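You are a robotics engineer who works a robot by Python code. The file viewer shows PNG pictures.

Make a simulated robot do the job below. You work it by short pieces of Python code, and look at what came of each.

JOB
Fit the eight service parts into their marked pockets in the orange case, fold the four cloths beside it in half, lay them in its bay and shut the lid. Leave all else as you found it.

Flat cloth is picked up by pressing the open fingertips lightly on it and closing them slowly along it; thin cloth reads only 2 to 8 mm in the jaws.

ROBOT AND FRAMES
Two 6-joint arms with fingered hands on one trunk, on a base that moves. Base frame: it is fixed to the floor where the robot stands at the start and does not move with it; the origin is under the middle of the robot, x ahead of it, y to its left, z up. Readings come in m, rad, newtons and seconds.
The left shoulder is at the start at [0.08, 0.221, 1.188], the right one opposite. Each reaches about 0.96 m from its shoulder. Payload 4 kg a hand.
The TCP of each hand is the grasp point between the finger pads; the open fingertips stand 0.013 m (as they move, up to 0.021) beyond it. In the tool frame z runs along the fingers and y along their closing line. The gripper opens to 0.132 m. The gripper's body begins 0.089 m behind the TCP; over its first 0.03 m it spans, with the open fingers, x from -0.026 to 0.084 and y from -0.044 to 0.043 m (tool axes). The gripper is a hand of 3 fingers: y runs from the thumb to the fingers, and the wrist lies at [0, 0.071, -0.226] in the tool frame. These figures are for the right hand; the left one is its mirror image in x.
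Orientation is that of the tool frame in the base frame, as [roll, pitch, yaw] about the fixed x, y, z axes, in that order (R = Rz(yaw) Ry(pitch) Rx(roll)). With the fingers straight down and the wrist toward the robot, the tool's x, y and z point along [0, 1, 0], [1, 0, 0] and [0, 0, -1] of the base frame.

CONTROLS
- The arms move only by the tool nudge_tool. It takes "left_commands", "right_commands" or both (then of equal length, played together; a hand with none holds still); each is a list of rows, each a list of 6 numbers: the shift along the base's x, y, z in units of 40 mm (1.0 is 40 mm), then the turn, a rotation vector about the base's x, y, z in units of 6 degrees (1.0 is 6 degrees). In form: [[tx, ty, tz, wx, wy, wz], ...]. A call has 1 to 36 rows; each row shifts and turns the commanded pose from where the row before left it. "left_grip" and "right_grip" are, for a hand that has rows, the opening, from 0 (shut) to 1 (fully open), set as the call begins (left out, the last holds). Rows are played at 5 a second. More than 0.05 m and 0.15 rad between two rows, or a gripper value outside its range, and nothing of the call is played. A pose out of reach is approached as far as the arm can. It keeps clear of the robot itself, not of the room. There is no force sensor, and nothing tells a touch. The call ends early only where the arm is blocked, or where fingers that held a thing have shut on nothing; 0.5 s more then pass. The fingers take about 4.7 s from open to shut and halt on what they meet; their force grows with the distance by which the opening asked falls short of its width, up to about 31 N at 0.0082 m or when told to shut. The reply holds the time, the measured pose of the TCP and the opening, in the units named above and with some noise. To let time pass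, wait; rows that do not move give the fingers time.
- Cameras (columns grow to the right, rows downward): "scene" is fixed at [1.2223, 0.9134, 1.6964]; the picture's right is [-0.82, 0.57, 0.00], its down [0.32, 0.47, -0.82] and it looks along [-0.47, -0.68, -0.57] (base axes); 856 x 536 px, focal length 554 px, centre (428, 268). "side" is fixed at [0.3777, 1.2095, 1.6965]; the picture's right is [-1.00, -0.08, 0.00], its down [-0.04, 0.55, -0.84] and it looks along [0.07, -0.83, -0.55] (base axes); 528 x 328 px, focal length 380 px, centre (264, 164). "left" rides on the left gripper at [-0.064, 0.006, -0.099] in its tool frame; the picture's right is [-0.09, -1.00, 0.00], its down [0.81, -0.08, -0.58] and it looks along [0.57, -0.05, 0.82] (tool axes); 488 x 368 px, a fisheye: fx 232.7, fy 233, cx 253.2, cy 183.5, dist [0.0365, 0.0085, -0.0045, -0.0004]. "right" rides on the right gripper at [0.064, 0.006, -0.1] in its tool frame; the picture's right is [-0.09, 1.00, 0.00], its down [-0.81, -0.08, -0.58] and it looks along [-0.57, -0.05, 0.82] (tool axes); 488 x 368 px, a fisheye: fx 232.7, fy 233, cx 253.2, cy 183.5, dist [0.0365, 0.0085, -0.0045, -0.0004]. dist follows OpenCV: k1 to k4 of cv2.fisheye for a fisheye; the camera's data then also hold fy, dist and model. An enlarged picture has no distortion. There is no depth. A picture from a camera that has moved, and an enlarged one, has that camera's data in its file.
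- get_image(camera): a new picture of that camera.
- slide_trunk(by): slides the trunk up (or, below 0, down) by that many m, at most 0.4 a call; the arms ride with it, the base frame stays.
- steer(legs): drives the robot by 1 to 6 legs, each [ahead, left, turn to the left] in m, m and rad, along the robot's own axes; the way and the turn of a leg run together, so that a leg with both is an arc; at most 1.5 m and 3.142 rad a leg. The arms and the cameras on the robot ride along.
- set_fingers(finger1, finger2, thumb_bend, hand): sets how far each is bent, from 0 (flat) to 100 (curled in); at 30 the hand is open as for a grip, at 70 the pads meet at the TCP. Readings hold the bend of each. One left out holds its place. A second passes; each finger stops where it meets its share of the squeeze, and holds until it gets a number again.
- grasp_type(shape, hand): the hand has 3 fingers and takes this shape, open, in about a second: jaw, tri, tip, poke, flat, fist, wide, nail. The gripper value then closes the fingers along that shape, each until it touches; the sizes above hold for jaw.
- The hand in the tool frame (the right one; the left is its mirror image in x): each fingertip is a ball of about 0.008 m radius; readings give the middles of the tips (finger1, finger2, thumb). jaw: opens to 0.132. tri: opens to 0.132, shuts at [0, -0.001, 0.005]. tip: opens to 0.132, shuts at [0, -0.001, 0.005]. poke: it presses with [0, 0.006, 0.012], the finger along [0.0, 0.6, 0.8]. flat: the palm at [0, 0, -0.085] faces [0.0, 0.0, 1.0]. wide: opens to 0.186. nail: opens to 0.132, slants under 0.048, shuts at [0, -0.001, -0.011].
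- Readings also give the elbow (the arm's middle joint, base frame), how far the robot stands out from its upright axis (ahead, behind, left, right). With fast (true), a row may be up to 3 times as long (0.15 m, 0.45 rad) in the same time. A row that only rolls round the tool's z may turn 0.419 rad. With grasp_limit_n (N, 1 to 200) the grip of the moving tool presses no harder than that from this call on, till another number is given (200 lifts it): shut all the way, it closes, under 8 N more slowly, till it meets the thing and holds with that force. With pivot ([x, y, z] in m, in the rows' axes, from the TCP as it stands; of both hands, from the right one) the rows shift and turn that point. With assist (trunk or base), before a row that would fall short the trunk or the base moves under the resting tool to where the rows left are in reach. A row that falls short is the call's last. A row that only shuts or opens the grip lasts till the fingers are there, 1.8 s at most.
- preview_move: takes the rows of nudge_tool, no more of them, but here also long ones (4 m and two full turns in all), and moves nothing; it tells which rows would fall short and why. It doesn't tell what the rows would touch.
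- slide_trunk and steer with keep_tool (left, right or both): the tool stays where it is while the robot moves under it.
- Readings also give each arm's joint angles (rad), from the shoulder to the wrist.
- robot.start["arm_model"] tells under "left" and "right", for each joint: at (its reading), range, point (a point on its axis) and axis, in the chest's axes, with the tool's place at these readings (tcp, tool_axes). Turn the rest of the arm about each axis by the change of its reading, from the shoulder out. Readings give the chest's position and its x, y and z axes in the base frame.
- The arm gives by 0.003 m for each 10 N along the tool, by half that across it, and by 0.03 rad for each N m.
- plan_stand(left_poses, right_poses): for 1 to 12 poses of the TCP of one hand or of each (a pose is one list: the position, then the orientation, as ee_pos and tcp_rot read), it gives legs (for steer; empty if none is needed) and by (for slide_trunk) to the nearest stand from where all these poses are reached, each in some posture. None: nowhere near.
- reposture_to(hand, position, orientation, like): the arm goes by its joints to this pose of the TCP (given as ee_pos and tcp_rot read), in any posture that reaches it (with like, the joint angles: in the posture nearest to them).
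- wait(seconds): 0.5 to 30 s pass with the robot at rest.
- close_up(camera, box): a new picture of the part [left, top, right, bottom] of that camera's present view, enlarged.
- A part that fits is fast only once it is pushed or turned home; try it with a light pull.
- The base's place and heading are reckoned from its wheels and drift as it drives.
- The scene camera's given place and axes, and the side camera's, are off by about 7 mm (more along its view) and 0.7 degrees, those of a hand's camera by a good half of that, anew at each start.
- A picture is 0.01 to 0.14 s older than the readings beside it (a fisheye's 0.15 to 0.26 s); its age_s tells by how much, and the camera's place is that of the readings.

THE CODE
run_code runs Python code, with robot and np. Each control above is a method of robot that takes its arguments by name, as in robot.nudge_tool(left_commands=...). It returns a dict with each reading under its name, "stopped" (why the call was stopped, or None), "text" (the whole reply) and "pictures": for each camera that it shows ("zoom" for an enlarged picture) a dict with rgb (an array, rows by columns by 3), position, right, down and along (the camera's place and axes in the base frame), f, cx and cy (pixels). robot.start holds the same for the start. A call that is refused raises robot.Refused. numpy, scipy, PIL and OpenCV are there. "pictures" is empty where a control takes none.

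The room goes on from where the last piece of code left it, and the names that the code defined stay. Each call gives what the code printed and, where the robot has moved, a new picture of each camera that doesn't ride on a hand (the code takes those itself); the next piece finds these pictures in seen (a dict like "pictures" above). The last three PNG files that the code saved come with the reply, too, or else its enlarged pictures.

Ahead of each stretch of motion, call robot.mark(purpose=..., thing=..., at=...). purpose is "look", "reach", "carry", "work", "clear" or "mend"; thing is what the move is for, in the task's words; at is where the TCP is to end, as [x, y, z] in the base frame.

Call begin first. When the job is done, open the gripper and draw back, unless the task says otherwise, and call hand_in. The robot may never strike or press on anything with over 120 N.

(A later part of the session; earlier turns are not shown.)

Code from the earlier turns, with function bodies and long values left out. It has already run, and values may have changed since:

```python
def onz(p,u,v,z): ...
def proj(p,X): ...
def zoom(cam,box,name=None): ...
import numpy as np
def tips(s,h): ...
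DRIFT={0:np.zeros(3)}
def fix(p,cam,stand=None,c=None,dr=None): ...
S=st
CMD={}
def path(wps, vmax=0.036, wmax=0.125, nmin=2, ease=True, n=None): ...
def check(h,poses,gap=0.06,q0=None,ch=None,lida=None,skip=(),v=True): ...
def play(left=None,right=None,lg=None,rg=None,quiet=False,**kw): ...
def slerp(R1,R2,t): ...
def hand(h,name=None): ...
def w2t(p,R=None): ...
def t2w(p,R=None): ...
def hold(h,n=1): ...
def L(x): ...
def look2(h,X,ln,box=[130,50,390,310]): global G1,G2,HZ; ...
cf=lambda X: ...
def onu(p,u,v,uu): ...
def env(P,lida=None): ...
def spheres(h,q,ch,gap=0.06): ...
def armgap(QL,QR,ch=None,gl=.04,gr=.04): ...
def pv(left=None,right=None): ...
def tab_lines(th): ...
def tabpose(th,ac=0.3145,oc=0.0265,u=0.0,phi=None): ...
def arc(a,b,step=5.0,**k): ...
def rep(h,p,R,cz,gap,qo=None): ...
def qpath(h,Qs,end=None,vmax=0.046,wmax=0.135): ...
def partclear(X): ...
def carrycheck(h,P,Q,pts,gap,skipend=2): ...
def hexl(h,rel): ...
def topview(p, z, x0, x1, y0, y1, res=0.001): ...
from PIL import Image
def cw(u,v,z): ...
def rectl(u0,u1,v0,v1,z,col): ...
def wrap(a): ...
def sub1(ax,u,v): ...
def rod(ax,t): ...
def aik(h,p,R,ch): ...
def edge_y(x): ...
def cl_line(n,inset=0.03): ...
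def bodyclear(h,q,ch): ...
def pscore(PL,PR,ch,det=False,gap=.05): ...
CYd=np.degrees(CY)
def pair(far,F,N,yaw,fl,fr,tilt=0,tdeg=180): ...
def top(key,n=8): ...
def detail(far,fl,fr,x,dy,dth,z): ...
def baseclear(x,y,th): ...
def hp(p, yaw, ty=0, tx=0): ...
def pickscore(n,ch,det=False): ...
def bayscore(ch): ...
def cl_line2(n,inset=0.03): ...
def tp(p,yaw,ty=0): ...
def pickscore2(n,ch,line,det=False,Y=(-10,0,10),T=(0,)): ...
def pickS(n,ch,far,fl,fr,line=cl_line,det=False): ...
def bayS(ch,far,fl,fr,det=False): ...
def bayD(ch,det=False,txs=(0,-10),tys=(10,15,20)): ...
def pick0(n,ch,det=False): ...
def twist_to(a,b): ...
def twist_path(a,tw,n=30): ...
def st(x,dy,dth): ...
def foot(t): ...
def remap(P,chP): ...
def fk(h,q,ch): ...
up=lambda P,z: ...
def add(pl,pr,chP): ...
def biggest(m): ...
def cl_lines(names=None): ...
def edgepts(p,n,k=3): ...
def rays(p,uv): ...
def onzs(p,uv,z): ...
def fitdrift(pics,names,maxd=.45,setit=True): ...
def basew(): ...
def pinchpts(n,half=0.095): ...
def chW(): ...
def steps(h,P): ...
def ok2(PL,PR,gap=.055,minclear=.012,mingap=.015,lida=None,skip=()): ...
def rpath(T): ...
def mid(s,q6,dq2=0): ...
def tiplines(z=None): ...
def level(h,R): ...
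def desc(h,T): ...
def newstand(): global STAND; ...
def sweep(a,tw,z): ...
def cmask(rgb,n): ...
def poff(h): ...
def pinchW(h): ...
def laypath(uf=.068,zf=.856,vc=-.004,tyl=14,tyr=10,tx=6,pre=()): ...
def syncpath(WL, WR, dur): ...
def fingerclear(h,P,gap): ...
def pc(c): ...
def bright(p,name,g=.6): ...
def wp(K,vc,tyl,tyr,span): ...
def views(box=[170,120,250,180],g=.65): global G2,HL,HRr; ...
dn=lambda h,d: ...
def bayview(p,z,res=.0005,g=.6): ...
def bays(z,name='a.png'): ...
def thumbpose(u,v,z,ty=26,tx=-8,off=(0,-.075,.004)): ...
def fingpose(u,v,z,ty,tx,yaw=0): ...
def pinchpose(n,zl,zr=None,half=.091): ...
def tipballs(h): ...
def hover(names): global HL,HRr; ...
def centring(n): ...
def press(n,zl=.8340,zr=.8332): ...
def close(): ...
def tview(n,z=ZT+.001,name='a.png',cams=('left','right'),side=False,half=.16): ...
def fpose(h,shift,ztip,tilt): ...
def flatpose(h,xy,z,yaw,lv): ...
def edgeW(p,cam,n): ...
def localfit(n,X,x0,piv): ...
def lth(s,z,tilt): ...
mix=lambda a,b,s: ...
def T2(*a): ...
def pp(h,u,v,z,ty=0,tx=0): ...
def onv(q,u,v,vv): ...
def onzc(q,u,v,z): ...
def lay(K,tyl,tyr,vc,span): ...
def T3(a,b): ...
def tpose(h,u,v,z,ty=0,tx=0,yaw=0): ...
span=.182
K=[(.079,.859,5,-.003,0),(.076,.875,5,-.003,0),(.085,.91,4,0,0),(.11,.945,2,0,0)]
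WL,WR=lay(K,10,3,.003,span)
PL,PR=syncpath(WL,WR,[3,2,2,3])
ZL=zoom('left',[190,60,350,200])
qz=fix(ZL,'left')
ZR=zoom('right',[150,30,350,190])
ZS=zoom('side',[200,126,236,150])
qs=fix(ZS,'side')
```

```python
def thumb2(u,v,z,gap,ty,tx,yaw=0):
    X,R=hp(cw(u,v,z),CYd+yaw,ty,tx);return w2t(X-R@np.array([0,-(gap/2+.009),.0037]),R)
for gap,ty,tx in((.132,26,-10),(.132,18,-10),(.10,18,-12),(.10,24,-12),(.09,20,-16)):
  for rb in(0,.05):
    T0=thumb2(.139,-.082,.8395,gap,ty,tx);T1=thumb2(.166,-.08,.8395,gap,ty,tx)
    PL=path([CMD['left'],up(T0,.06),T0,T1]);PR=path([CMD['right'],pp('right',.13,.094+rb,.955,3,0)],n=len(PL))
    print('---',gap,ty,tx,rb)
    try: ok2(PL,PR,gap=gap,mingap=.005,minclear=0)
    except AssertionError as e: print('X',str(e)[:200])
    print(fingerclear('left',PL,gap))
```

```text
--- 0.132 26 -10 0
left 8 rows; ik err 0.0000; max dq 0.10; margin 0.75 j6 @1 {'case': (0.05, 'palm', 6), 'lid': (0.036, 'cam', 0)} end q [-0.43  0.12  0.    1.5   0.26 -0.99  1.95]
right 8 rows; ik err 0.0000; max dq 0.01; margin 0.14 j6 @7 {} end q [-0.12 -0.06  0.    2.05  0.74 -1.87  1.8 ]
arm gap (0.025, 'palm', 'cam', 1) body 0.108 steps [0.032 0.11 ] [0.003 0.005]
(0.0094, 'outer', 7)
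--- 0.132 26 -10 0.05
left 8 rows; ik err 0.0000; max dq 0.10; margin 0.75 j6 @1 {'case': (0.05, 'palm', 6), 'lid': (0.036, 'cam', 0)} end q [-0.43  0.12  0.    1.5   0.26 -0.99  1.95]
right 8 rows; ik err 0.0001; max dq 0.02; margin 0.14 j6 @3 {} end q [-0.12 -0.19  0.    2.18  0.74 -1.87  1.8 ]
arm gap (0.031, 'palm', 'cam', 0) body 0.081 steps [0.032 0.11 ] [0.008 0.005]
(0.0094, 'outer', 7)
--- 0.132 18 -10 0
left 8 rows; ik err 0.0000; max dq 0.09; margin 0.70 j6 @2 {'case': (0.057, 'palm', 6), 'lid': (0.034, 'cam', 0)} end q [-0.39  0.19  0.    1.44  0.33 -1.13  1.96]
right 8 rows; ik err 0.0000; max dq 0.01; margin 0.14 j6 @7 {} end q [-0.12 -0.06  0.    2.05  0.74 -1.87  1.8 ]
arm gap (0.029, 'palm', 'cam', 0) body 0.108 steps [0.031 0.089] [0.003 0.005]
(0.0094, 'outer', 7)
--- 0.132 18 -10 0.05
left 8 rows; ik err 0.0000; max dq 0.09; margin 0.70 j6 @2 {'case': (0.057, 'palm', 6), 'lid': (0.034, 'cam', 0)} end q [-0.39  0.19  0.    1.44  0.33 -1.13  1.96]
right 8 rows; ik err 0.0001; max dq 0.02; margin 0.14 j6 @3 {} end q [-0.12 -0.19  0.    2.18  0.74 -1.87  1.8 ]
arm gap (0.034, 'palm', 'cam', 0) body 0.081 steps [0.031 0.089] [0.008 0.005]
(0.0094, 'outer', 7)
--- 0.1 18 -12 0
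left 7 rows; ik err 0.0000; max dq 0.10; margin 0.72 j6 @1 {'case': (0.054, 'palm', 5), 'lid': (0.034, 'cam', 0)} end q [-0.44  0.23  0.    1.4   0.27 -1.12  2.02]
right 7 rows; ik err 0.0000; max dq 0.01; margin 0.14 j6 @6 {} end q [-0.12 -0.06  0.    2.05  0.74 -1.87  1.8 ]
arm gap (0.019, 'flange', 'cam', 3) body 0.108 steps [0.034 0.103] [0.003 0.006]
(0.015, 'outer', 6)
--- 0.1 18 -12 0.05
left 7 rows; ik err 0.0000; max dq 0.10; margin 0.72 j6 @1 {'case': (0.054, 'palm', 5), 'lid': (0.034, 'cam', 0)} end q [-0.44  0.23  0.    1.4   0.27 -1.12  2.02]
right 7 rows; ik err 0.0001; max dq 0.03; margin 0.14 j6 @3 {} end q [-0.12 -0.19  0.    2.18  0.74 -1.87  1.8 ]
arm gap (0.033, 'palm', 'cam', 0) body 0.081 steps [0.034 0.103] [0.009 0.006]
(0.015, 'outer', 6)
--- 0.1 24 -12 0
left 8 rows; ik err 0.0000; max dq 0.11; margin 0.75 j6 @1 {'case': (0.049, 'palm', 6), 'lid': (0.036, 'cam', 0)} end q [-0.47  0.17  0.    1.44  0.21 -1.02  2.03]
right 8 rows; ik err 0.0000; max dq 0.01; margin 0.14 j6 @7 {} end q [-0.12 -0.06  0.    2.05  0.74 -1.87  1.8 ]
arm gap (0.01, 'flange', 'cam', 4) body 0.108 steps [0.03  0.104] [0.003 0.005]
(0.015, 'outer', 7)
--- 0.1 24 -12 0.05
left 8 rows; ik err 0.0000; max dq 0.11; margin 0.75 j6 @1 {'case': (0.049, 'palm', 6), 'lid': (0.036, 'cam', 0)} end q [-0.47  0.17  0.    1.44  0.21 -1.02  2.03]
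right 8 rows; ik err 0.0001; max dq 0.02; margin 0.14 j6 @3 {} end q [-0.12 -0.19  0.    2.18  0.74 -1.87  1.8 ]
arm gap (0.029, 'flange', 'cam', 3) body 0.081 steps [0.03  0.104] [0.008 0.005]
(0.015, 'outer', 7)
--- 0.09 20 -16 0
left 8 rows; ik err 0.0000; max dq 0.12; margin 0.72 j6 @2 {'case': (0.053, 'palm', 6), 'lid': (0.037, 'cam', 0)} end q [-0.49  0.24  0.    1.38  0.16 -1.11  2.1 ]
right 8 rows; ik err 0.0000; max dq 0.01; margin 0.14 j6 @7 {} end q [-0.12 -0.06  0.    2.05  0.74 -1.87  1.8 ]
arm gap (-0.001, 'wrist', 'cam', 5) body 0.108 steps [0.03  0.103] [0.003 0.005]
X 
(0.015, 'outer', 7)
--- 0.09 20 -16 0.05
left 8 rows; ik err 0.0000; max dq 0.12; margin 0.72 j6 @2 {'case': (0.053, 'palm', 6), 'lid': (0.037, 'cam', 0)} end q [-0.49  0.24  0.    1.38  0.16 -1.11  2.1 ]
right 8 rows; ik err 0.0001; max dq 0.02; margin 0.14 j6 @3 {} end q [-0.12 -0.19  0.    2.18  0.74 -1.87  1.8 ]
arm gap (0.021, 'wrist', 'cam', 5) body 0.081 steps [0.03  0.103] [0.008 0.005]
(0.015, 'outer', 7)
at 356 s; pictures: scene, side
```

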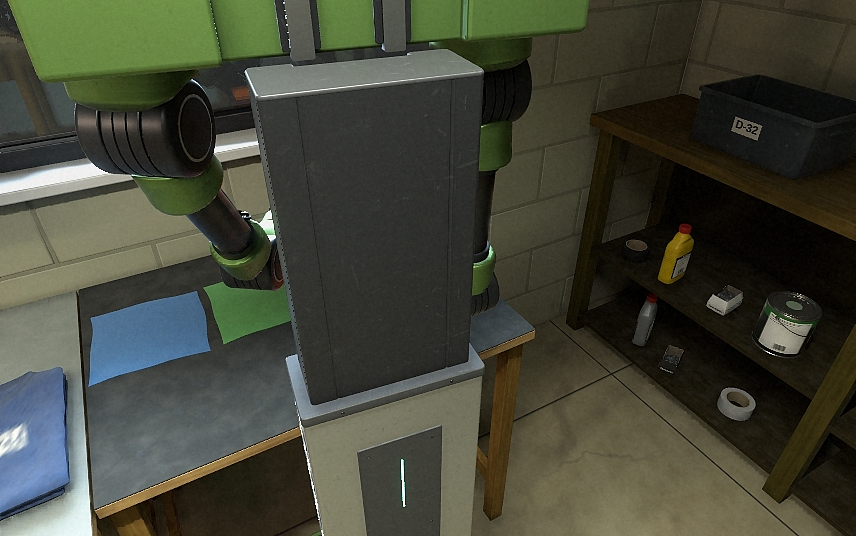

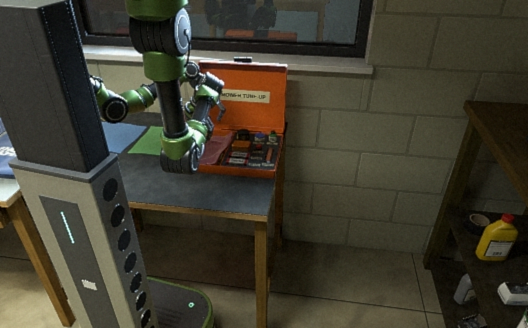

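```python
T0=thumb2(.139,-.082,.8395,.132,18,-10)
PL=path([CMD['left'],up(T0,.075),up(T0,.012)],n=14);PR=hold('right',14)
ok2(PL,PR,gap=.132,mingap=.012)
robot.mark(purpose='mend',thing='pink cloth',at=L(T0[0]))
play(PL,None,lg=1,grasp_limit_n=200)
print([np.round(cf(t2w(t)),4) for t in tips(S,'left')],S['left_fingertips'])
HL=hand('left');bright(HL,'a.png',.6)
im=Image.fromarray(bayview(fix(HL,'left'),.832));im.resize((int(im.width*1.5),int(im.height*1.5)),Image.LANCZOS).save('b.png')
```

```text
left 14 rows; ik err 0.0000; max dq 0.05; margin 0.68 j6 @6 {'lid': (0.034, 'cam', 1)} end q [-0.44  0.24  0.    1.42  0.3  -1.13  2.02]
right 14 rows; ik err 0.0000; max dq 0.01; margin 0.14 j6 @0 {} end q [-0.11 -0.06  0.    2.04  0.7  -1.87  1.76]
arm gap (0.029, 'palm', 'cam', 1) body 0.108 steps [0.014 0.048] [0. 0.]
t 359.5 left [ 0.8221 -0.2552  0.8684] err mm [0.9 0.5 1. ] deg [ 0.22 -0.19  0.17] gap 0.1316 q [-0.443  0.232  0.     1.436  0.297 -1.141  2.028] chest z 1.4536
[array([ 0.2873, -0.0853,  0.8801]), array([ 0.2859, -0.0629,  0.8723]), array([ 0.1403, -0.082 ,  0.8518])] [[-0.0123, 0.0745, 0.0049], [0.0114, 0.0731, 0.0053], [-0.0003, -0.0747, 0.0044]]
at 359 s; pictures: scene, side, a.png, b.png
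```

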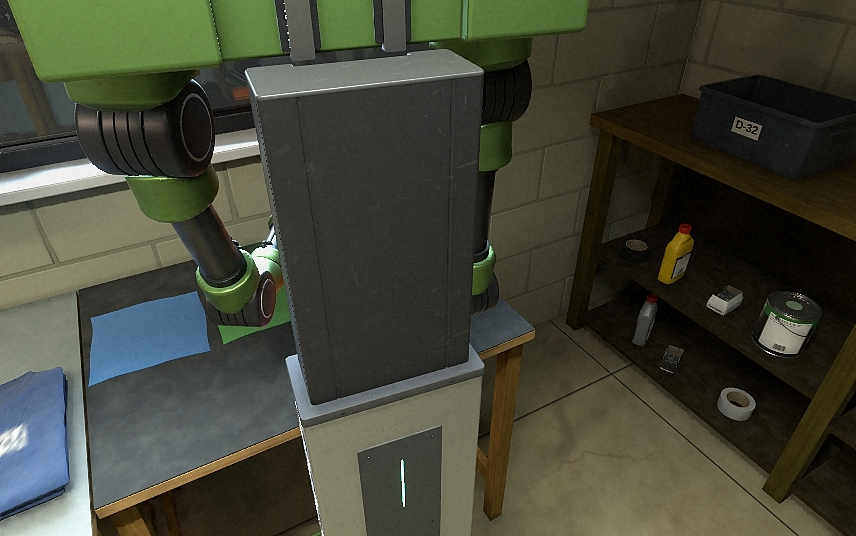

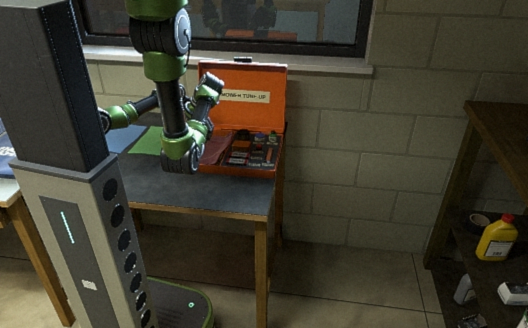

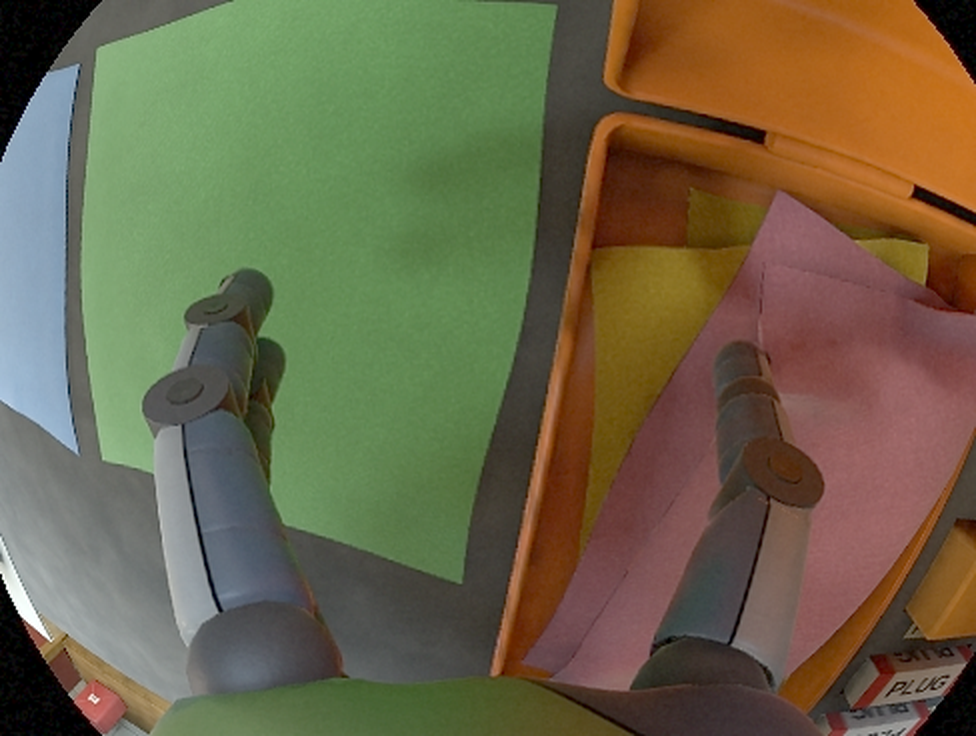

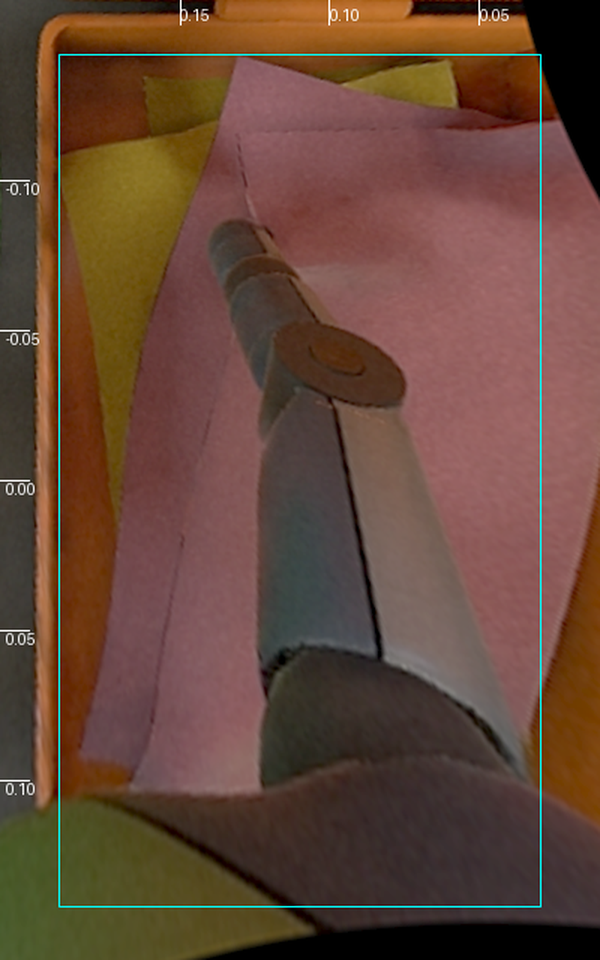

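```python
PL=[thumb2(u,v,z,.132,18,-10) for u,v,z in((.137,-.082,.845),(.137,-.082,.8405),(.137,-.082,.839),(.141,-.082,.839),(.146,-.081,.839),(.149,-.081,.839))]
robot.mark(purpose='mend',thing='pink cloth',at=L(PL[-1][0]))
play(PL,None)
print([np.round(cf(t2w(t)),4) for t in tips(S,'left')],S['left_fingertips'])
HL=hand('left');bright(HL,'a.png',.6)
im=Image.fromarray(bayview(fix(HL,'left'),.832));im.resize((int(im.width*1.5),int(im.height*1.5)),Image.LANCZOS).save('b.png')
ZS=zoom('side',[200,126,236,150]);bright(ZS,'c.png',.55)
```

```text
t 361.0 left [ 0.8321 -0.255   0.8553] err mm [0.9 0.6 0.4] deg [ 0.23 -0.08  0.19] gap 0.1316 q [-0.428  0.215  0.     1.421  0.311 -1.115  1.998] chest z 1.4536
[array([ 0.2973, -0.0842,  0.8669]), array([ 0.2959, -0.0618,  0.859 ]), array([ 0.1503, -0.081 ,  0.8388])] [[-0.0123, 0.0745, 0.0049], [0.0114, 0.0731, 0.0053], [-0.0003, -0.0747, 0.0044]]
at 361 s; pictures: scene, side, a.png, b.png, c.png
```

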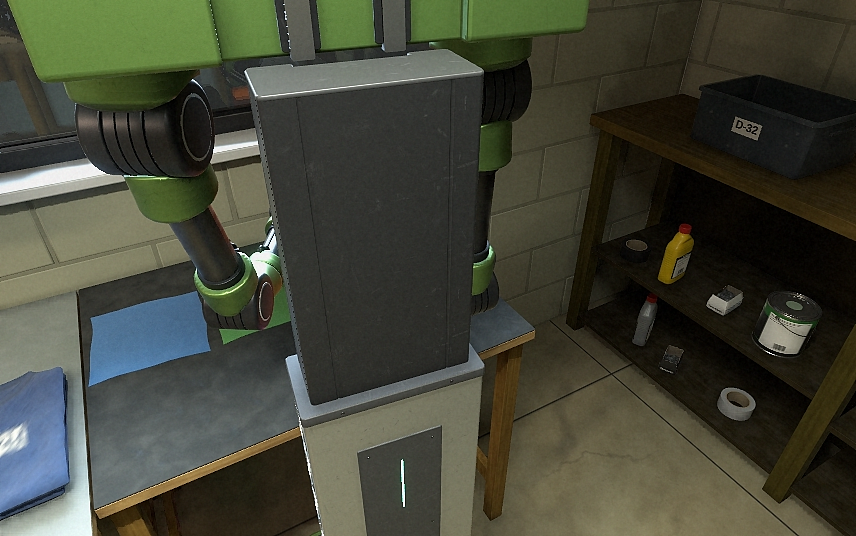

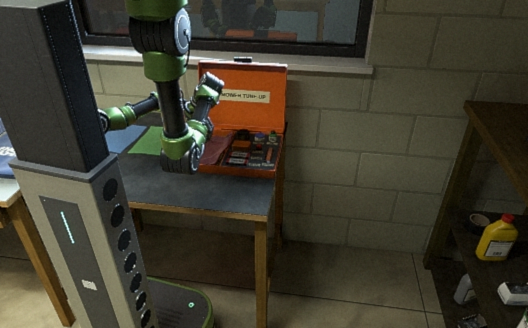

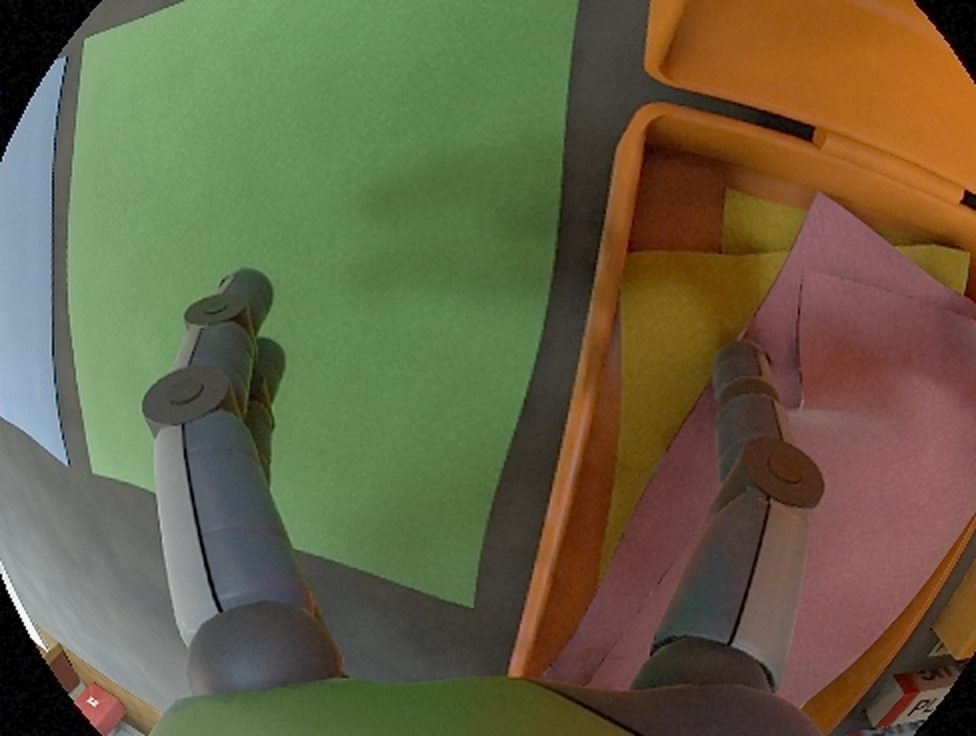

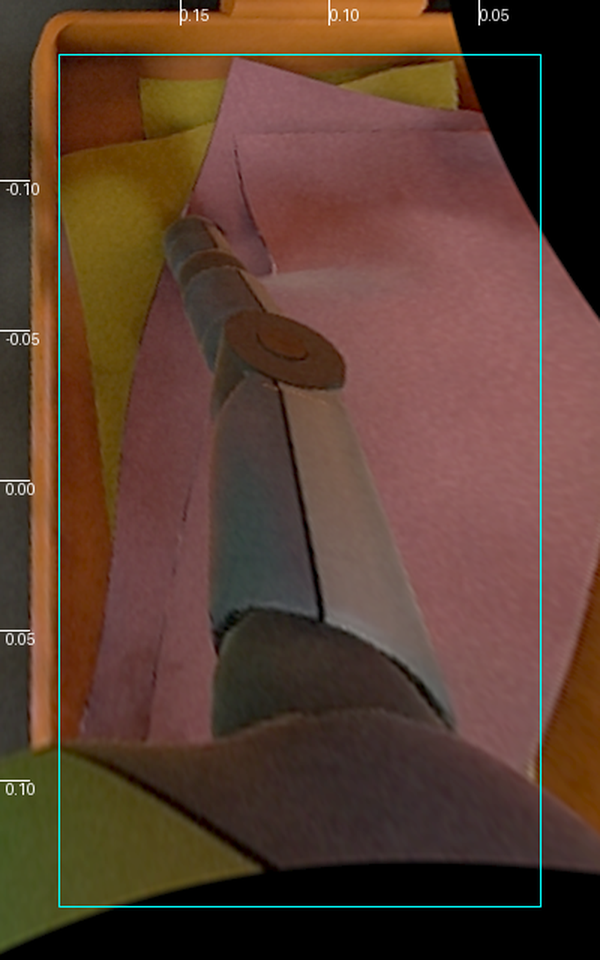

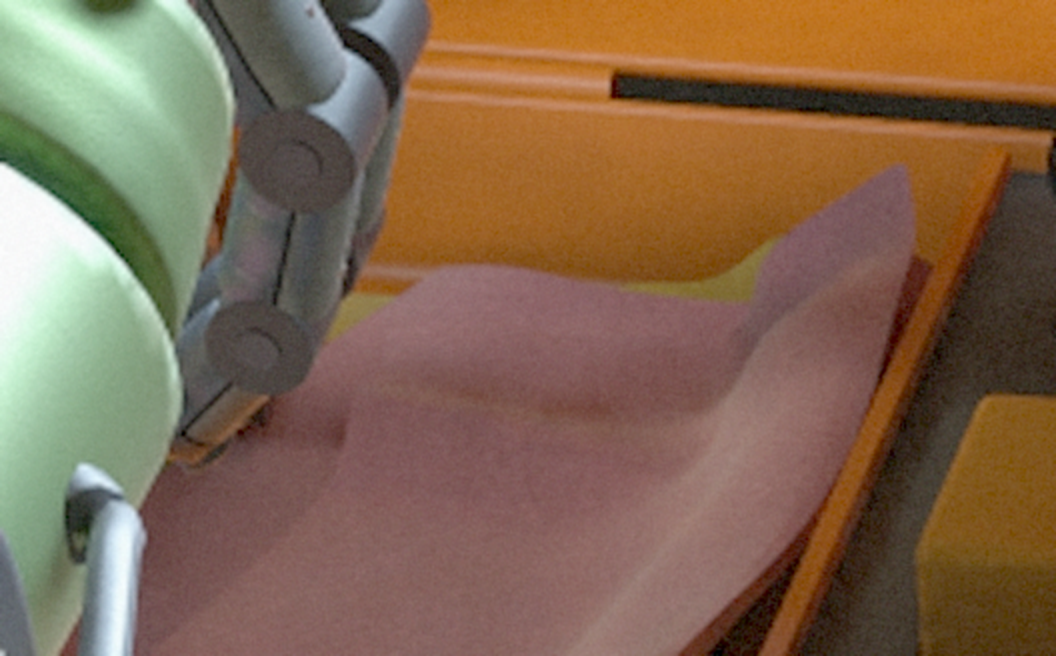

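```python
PL=[thumb2(u,v,z,.132,18,-10) for u,v,z in((.147,-.081,.844),(.138,-.079,.844),(.137,-.079,.839),(.137,-.079,.837),(.141,-.079,.837),(.146,-.078,.837),(.15,-.078,.837))]
play(PL,None)
print([np.round(cf(t2w(t)),4) for t in tips(S,'left')],S['left_fingertips'])
HL=hand('left');bright(HL,'a.png',.6)
im=Image.fromarray(bayview(fix(HL,'left'),.832));im.resize((int(im.width*1.5),int(im.height*1.5)),Image.LANCZOS).save('b.png')
ZS=zoom('side',[200,126,236,150]);bright(ZS,'c.png',.55)
```

```text
t 362.8 left [ 0.8337 -0.2519  0.8541] err mm [1.2 0.8 1.2] deg [ 0.23 -0.08  0.19] gap 0.1316 q [-0.429  0.204  0.     1.431  0.309 -1.114  2.   ] chest z 1.4536
[array([ 0.2986, -0.081 ,  0.8657]), array([ 0.2972, -0.0586,  0.8578]), array([ 0.1516, -0.0778,  0.8376])] [[-0.0123, 0.0745, 0.0049], [0.0114, 0.0731, 0.0053], [-0.0003, -0.0747, 0.0044]]
at 363 s; pictures: scene, side, a.png, b.png, c.png
```

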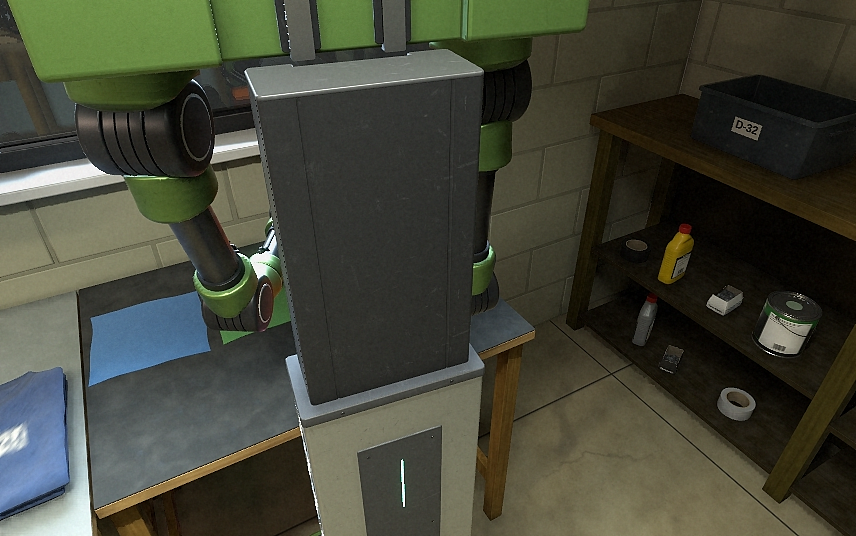

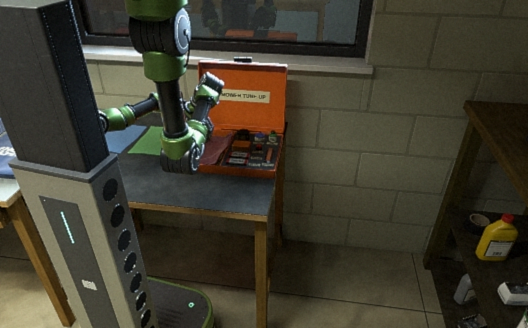

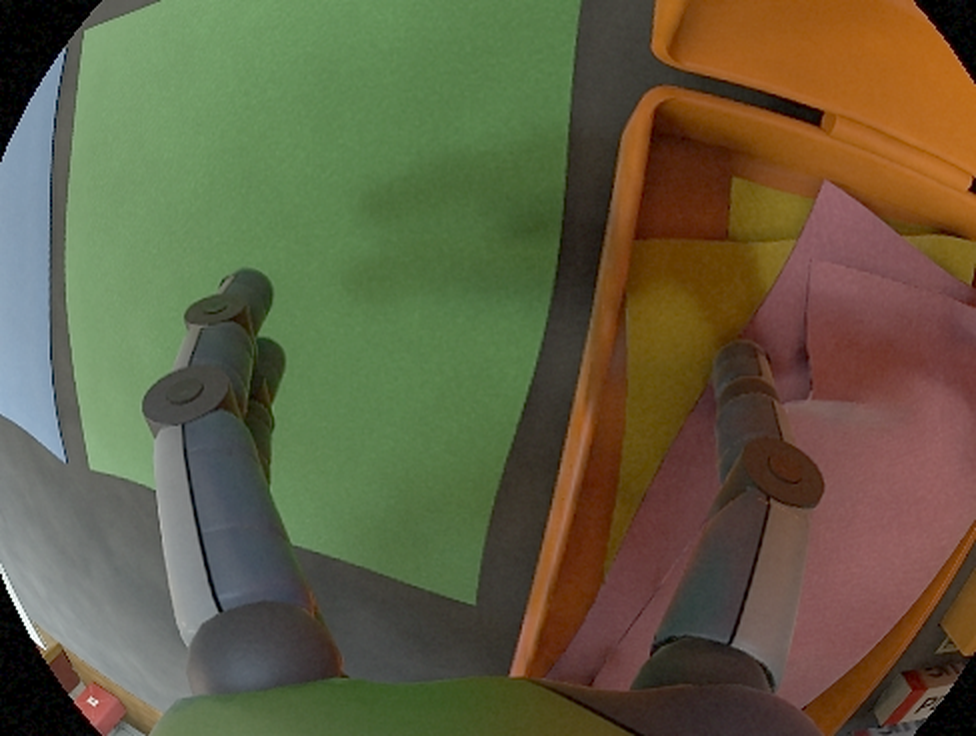

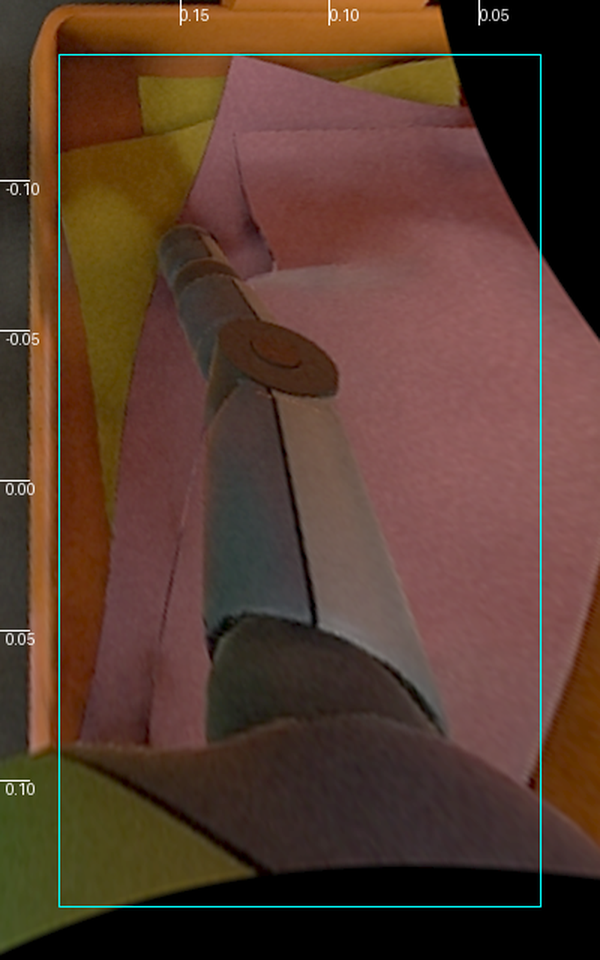

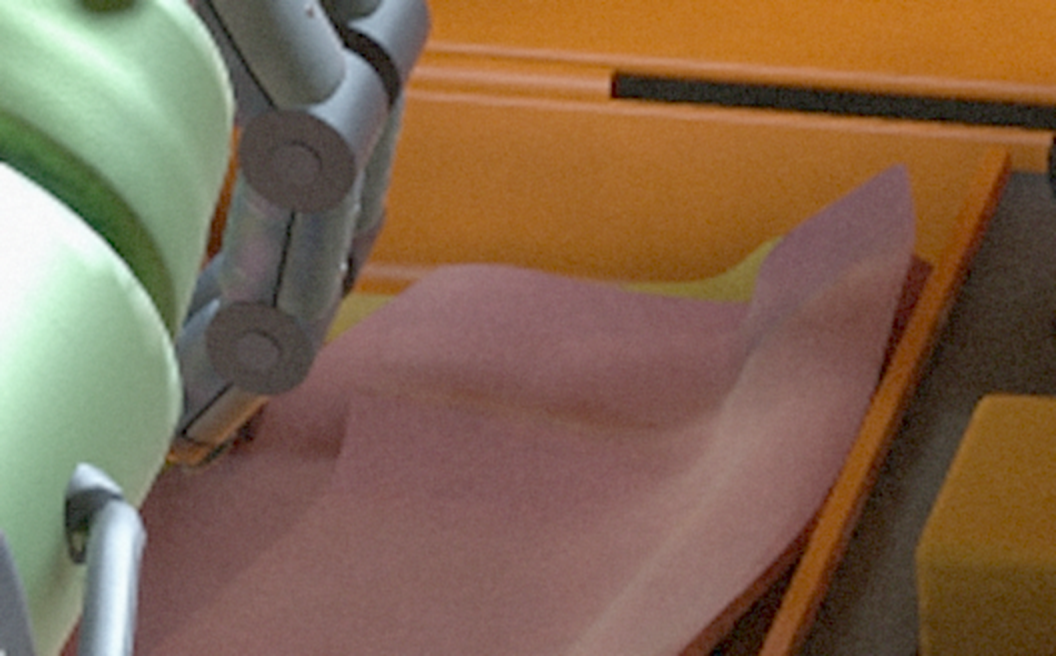

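```python
PL=[thumb2(u,v,z,.132,17,tx) for u,v,z,tx in((.147,-.078,.844,-8),(.137,-.076,.843,-5),(.136,-.076,.838,-4),(.136,-.076,.8348,-4),(.136,-.076,.8348,-4),(.14,-.076,.8348,-4),(.145,-.075,.8348,-4),(.149,-.075,.8348,-4))]
ok2(PL,hold('right',len(PL)),gap=.132,mingap=.012,minclear=.005);print(fingerclear('left',PL,.132))
play(PL,None)
print([np.round(cf(t2w(t)),4) for t in tips(S,'left')],S['left_fingertips'])
HL=hand('left');bright(HL,'a.png',.6)
im=Image.fromarray(bayview(fix(HL,'left'),.832));im.resize((int(im.width*1.5),int(im.height*1.5)),Image.LANCZOS).save('b.png')
ZS=zoom('side',[200,126,236,150]);bright(ZS,'c.png',.55)
```

```text
left 8 rows; ik err 0.0000; max dq 0.06; margin 0.89 j6 @0 {'case': (0.046, 'palm', 4), 'lid': (0.042, 'cam', 4)} end q [-0.38  0.19  0.    1.4   0.46 -1.07  1.88]
right 8 rows; ik err 0.0000; max dq 0.01; margin 0.14 j6 @0 {} end q [-0.11 -0.06  0.    2.03  0.7  -1.87  1.76]
arm gap (0.06, 'flange', 'cam', 0) body 0.108 steps [0.011 0.052] [0. 0.]
(0.0243, 'outer', 7)
t 364.9 left [ 0.8338 -0.2515  0.8448] err mm [0.9 0.8 1.5] deg [ 0.15 -0.06  0.01] gap 0.1316 q [-0.377  0.182  0.     1.424  0.459 -1.082  1.887] chest z 1.4536
[array([ 0.2991, -0.0832,  0.8487]), array([ 0.2977, -0.0607,  0.8414]), array([ 0.1492, -0.0736,  0.8359])] [[-0.0123, 0.0745, 0.0049], [0.0114, 0.0731, 0.0053], [0.0006, -0.0757, 0.0038]]
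at 365 s; pictures: scene, side, a.png, b.png, c.png
```

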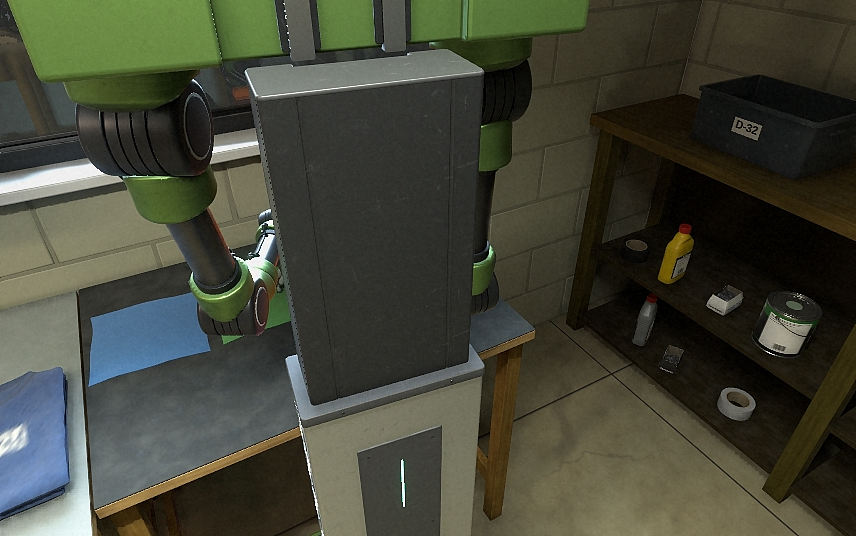

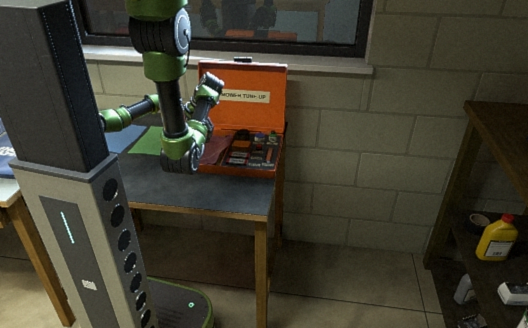

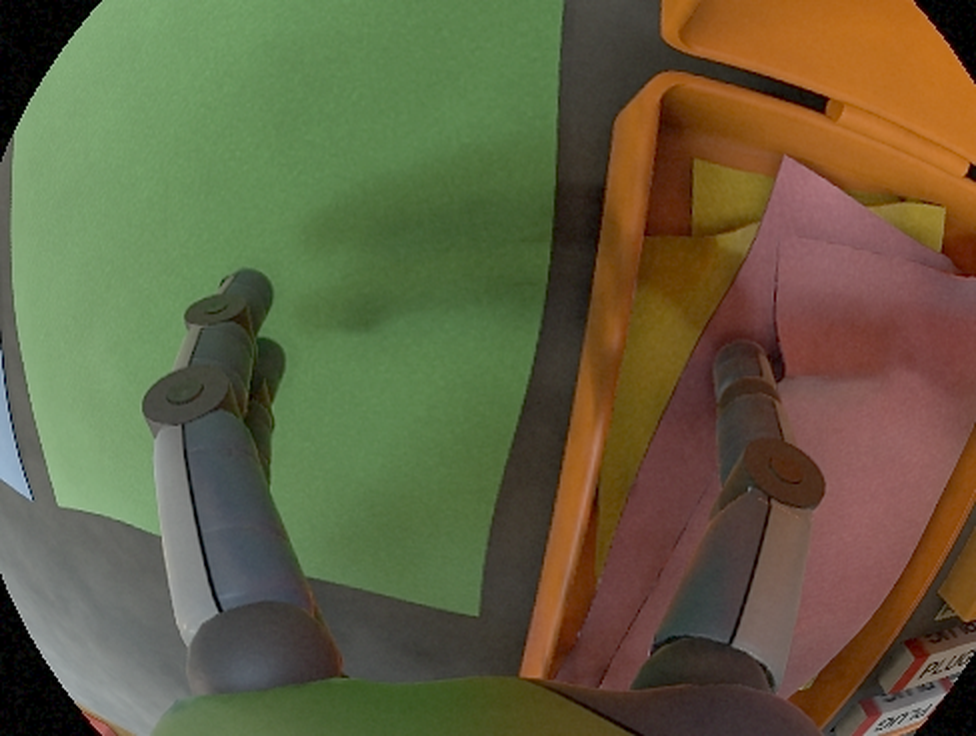

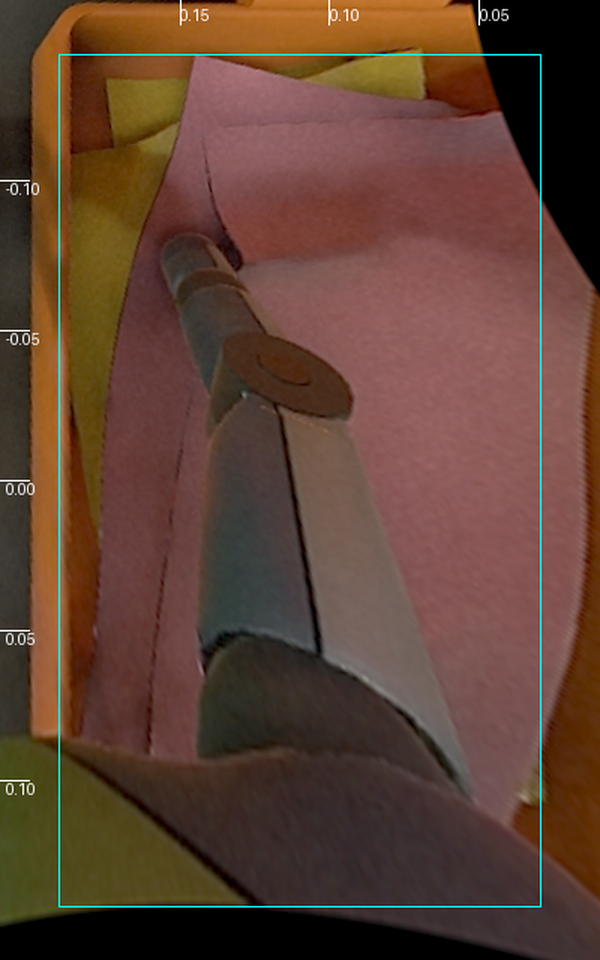

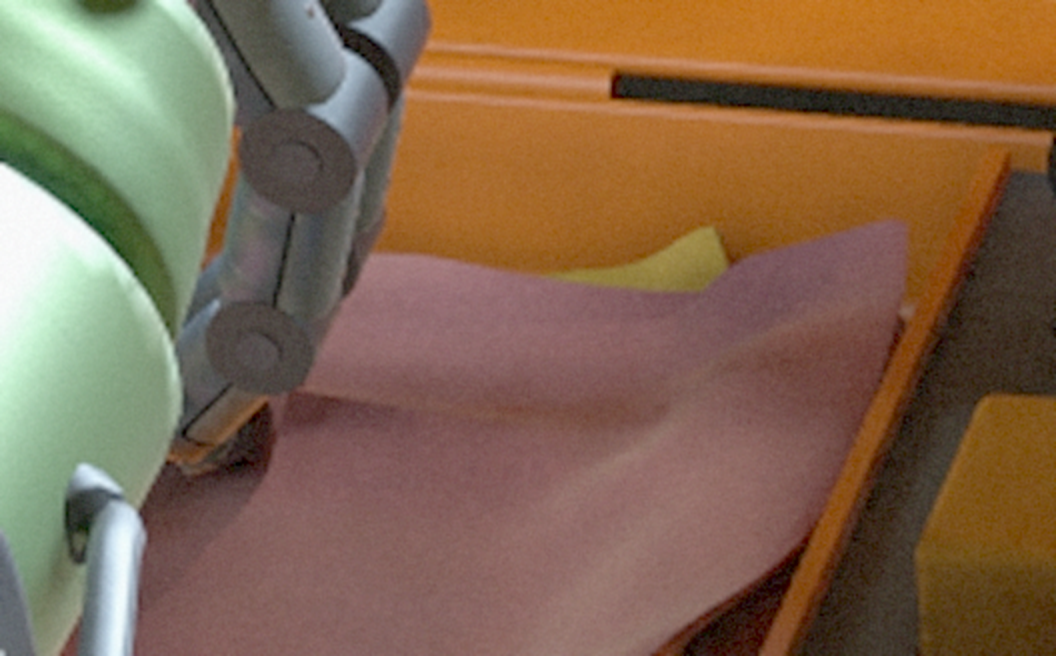

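```python
GP=.057
F,N,yw=pinchpts('green',.101);print(F,N,yw)
TL,TR_=pinchpose('green',.872,.872,half=.101)
WL=[CMD['left'],up(CMD['left'],.03),(CMD['left'][0]+[.03,-.03,.075],slerp(CMD['left'][1],TL[1],.3)),up(TL,.03),TL]
WR=[CMD['right'],CMD['right'],(CMD['right'][0]+[.05,-.01,0],CMD['right'][1]),up(TR_,.045),TR_]
PL,PR=syncpath(WL,WR,[3,3,7,3])
ok2(PL[:6],PR[:6],gap=.132,mingap=.012);print(fingerclear('left',PL[:8],.132),fingerclear('right',PR,.057))
ok2(PL,PR,gap=.06,mingap=.012)
TL2,TR2=pinchpose('green',.834,.833,half=.101)
check('left',[TL,TL2],gap=GP);check('right',[TR_,TR2],gap=GP);
```

```text
[ 0.9332 -0.3748  0.821 ] [ 0.953  -0.1737  0.821 ] -5.599505741280467
left 6 rows; ik err 0.0000; max dq 0.09; margin 0.64 j6 @5 {'case': (0.053, 'palm', 0), 'lid': (0.048, 'cam', 0)} end q [-0.26  0.27  0.    1.53  0.52 -1.37  1.91]
right 6 rows; ik err 0.0000; max dq 0.06; margin 0.14 j6 @0 {} end q [-0.25 -0.04  0.    2.01  0.67 -1.78  1.87]
arm gap (0.068, 'palm', 'cam', 4) body 0.108 steps [0.026 0.03 ] [0.022 0.   ]
(0.0243, 'outer', 0) (0.0718, 'outer', 8)
left 16 rows; ik err 0.0000; max dq 0.09; margin 0.51 j6 @12 {'case': (0.053, 'palm', 0), 'lid': (0.048, 'cam', 0)} end q [-0.02  0.58  0.    0.91  0.69 -1.42  1.64]
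right 16 rows; ik err 0.0000; max dq 0.09; margin 0.14 j6 @0 {} end q [-0.6   0.26  0.    1.42  0.61 -1.36  2.02]
arm gap (0.032, 'fore', 'flange', 12) body 0.108 steps [0.026 0.03 ] [0.036 0.009]
left 2 rows; ik err 0.0000; max dq 0.51; margin 0.59 j6 @0 {} end q [-0.02  0.63  0.    0.71  0.71 -1.31  1.54]
right 2 rows; ik err 0.0000; max dq 0.63; margin 0.65 j6 @0 {} end q [-0.6   0.26  0.    1.29  0.63 -1.27  1.95]
at 365 s; pictures: scene, side
```

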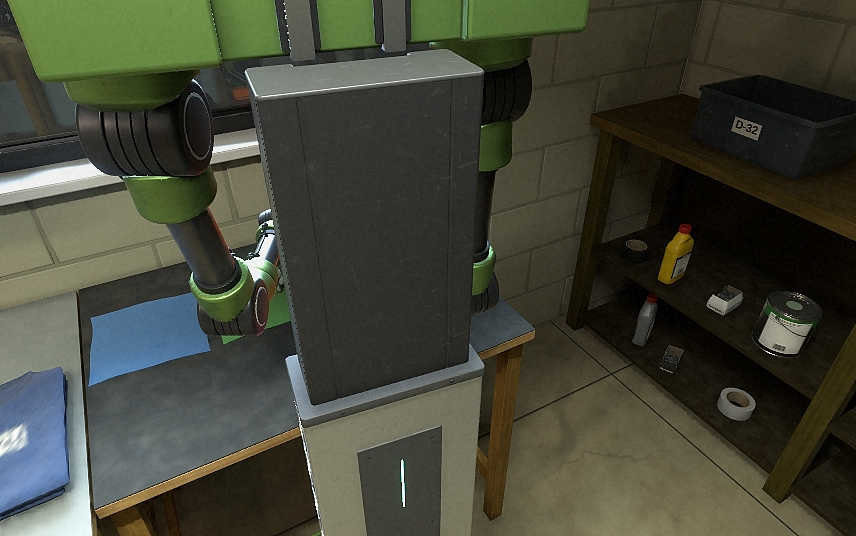

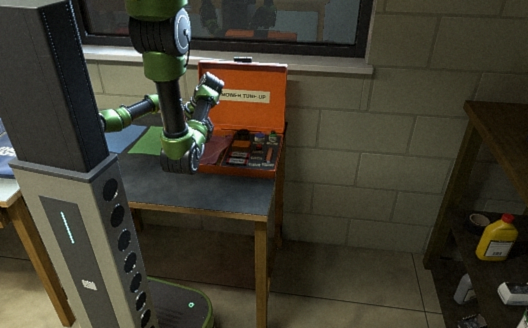

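```python
robot.mark(purpose='clear',thing='pink cloth',at=L(PL[1][0]))
play(PL[:2],PR[:2],quiet=True)
robot.mark(purpose='reach',thing='green cloth',at=L(TL2[0]))
play(PL[2:],PR[2:],lg=GP/.132,rg=GP/.132,grasp_limit_n=200)
hover(['green'])
print(DRIFT[3]);print(centring('green'))
ZS=zoom('side',[190,126,240,170]);bright(ZS,'c.png',.55)
```

```text
t 370.0 left [ 0.9378 -0.3692  0.8729] err mm [0.7 0.4 0.9] deg [0.12 0.01 0.14] gap 0.0568 q [-0.026  0.565  0.     0.951  0.682 -1.435  1.653] chest z 1.4536
t 370.0 right [ 0.9597 -0.1697  0.872 ] err mm [ 0.4 -0.9  0. ] deg [-0.23  0.   -0.28] gap 0.0564 q [-0.604  0.244  0.     1.44   0.606 -1.358  2.025] chest z 1.4536
drift [-0.0133 -0.0053  0.0111 -0.0005] n 403 inl 232 rms 0.0005
drift [-0.0121 -0.0052  0.0128 -0.0015] n 278 inl 222 rms 0.0005
[-0.0123 -0.005   0.0126]
left edge shifts mm [2.3 1.4] end shift 0.4
right edge shifts mm [-0.8  0.2] end shift -0.1
{'left': array([ 0.0018, -0.0002,  0.    ]), 'right': array([-0.0003,  0.    ,  0.    ])}
at 370 s; pictures: scene, side, a.png, b.png, c.png
```

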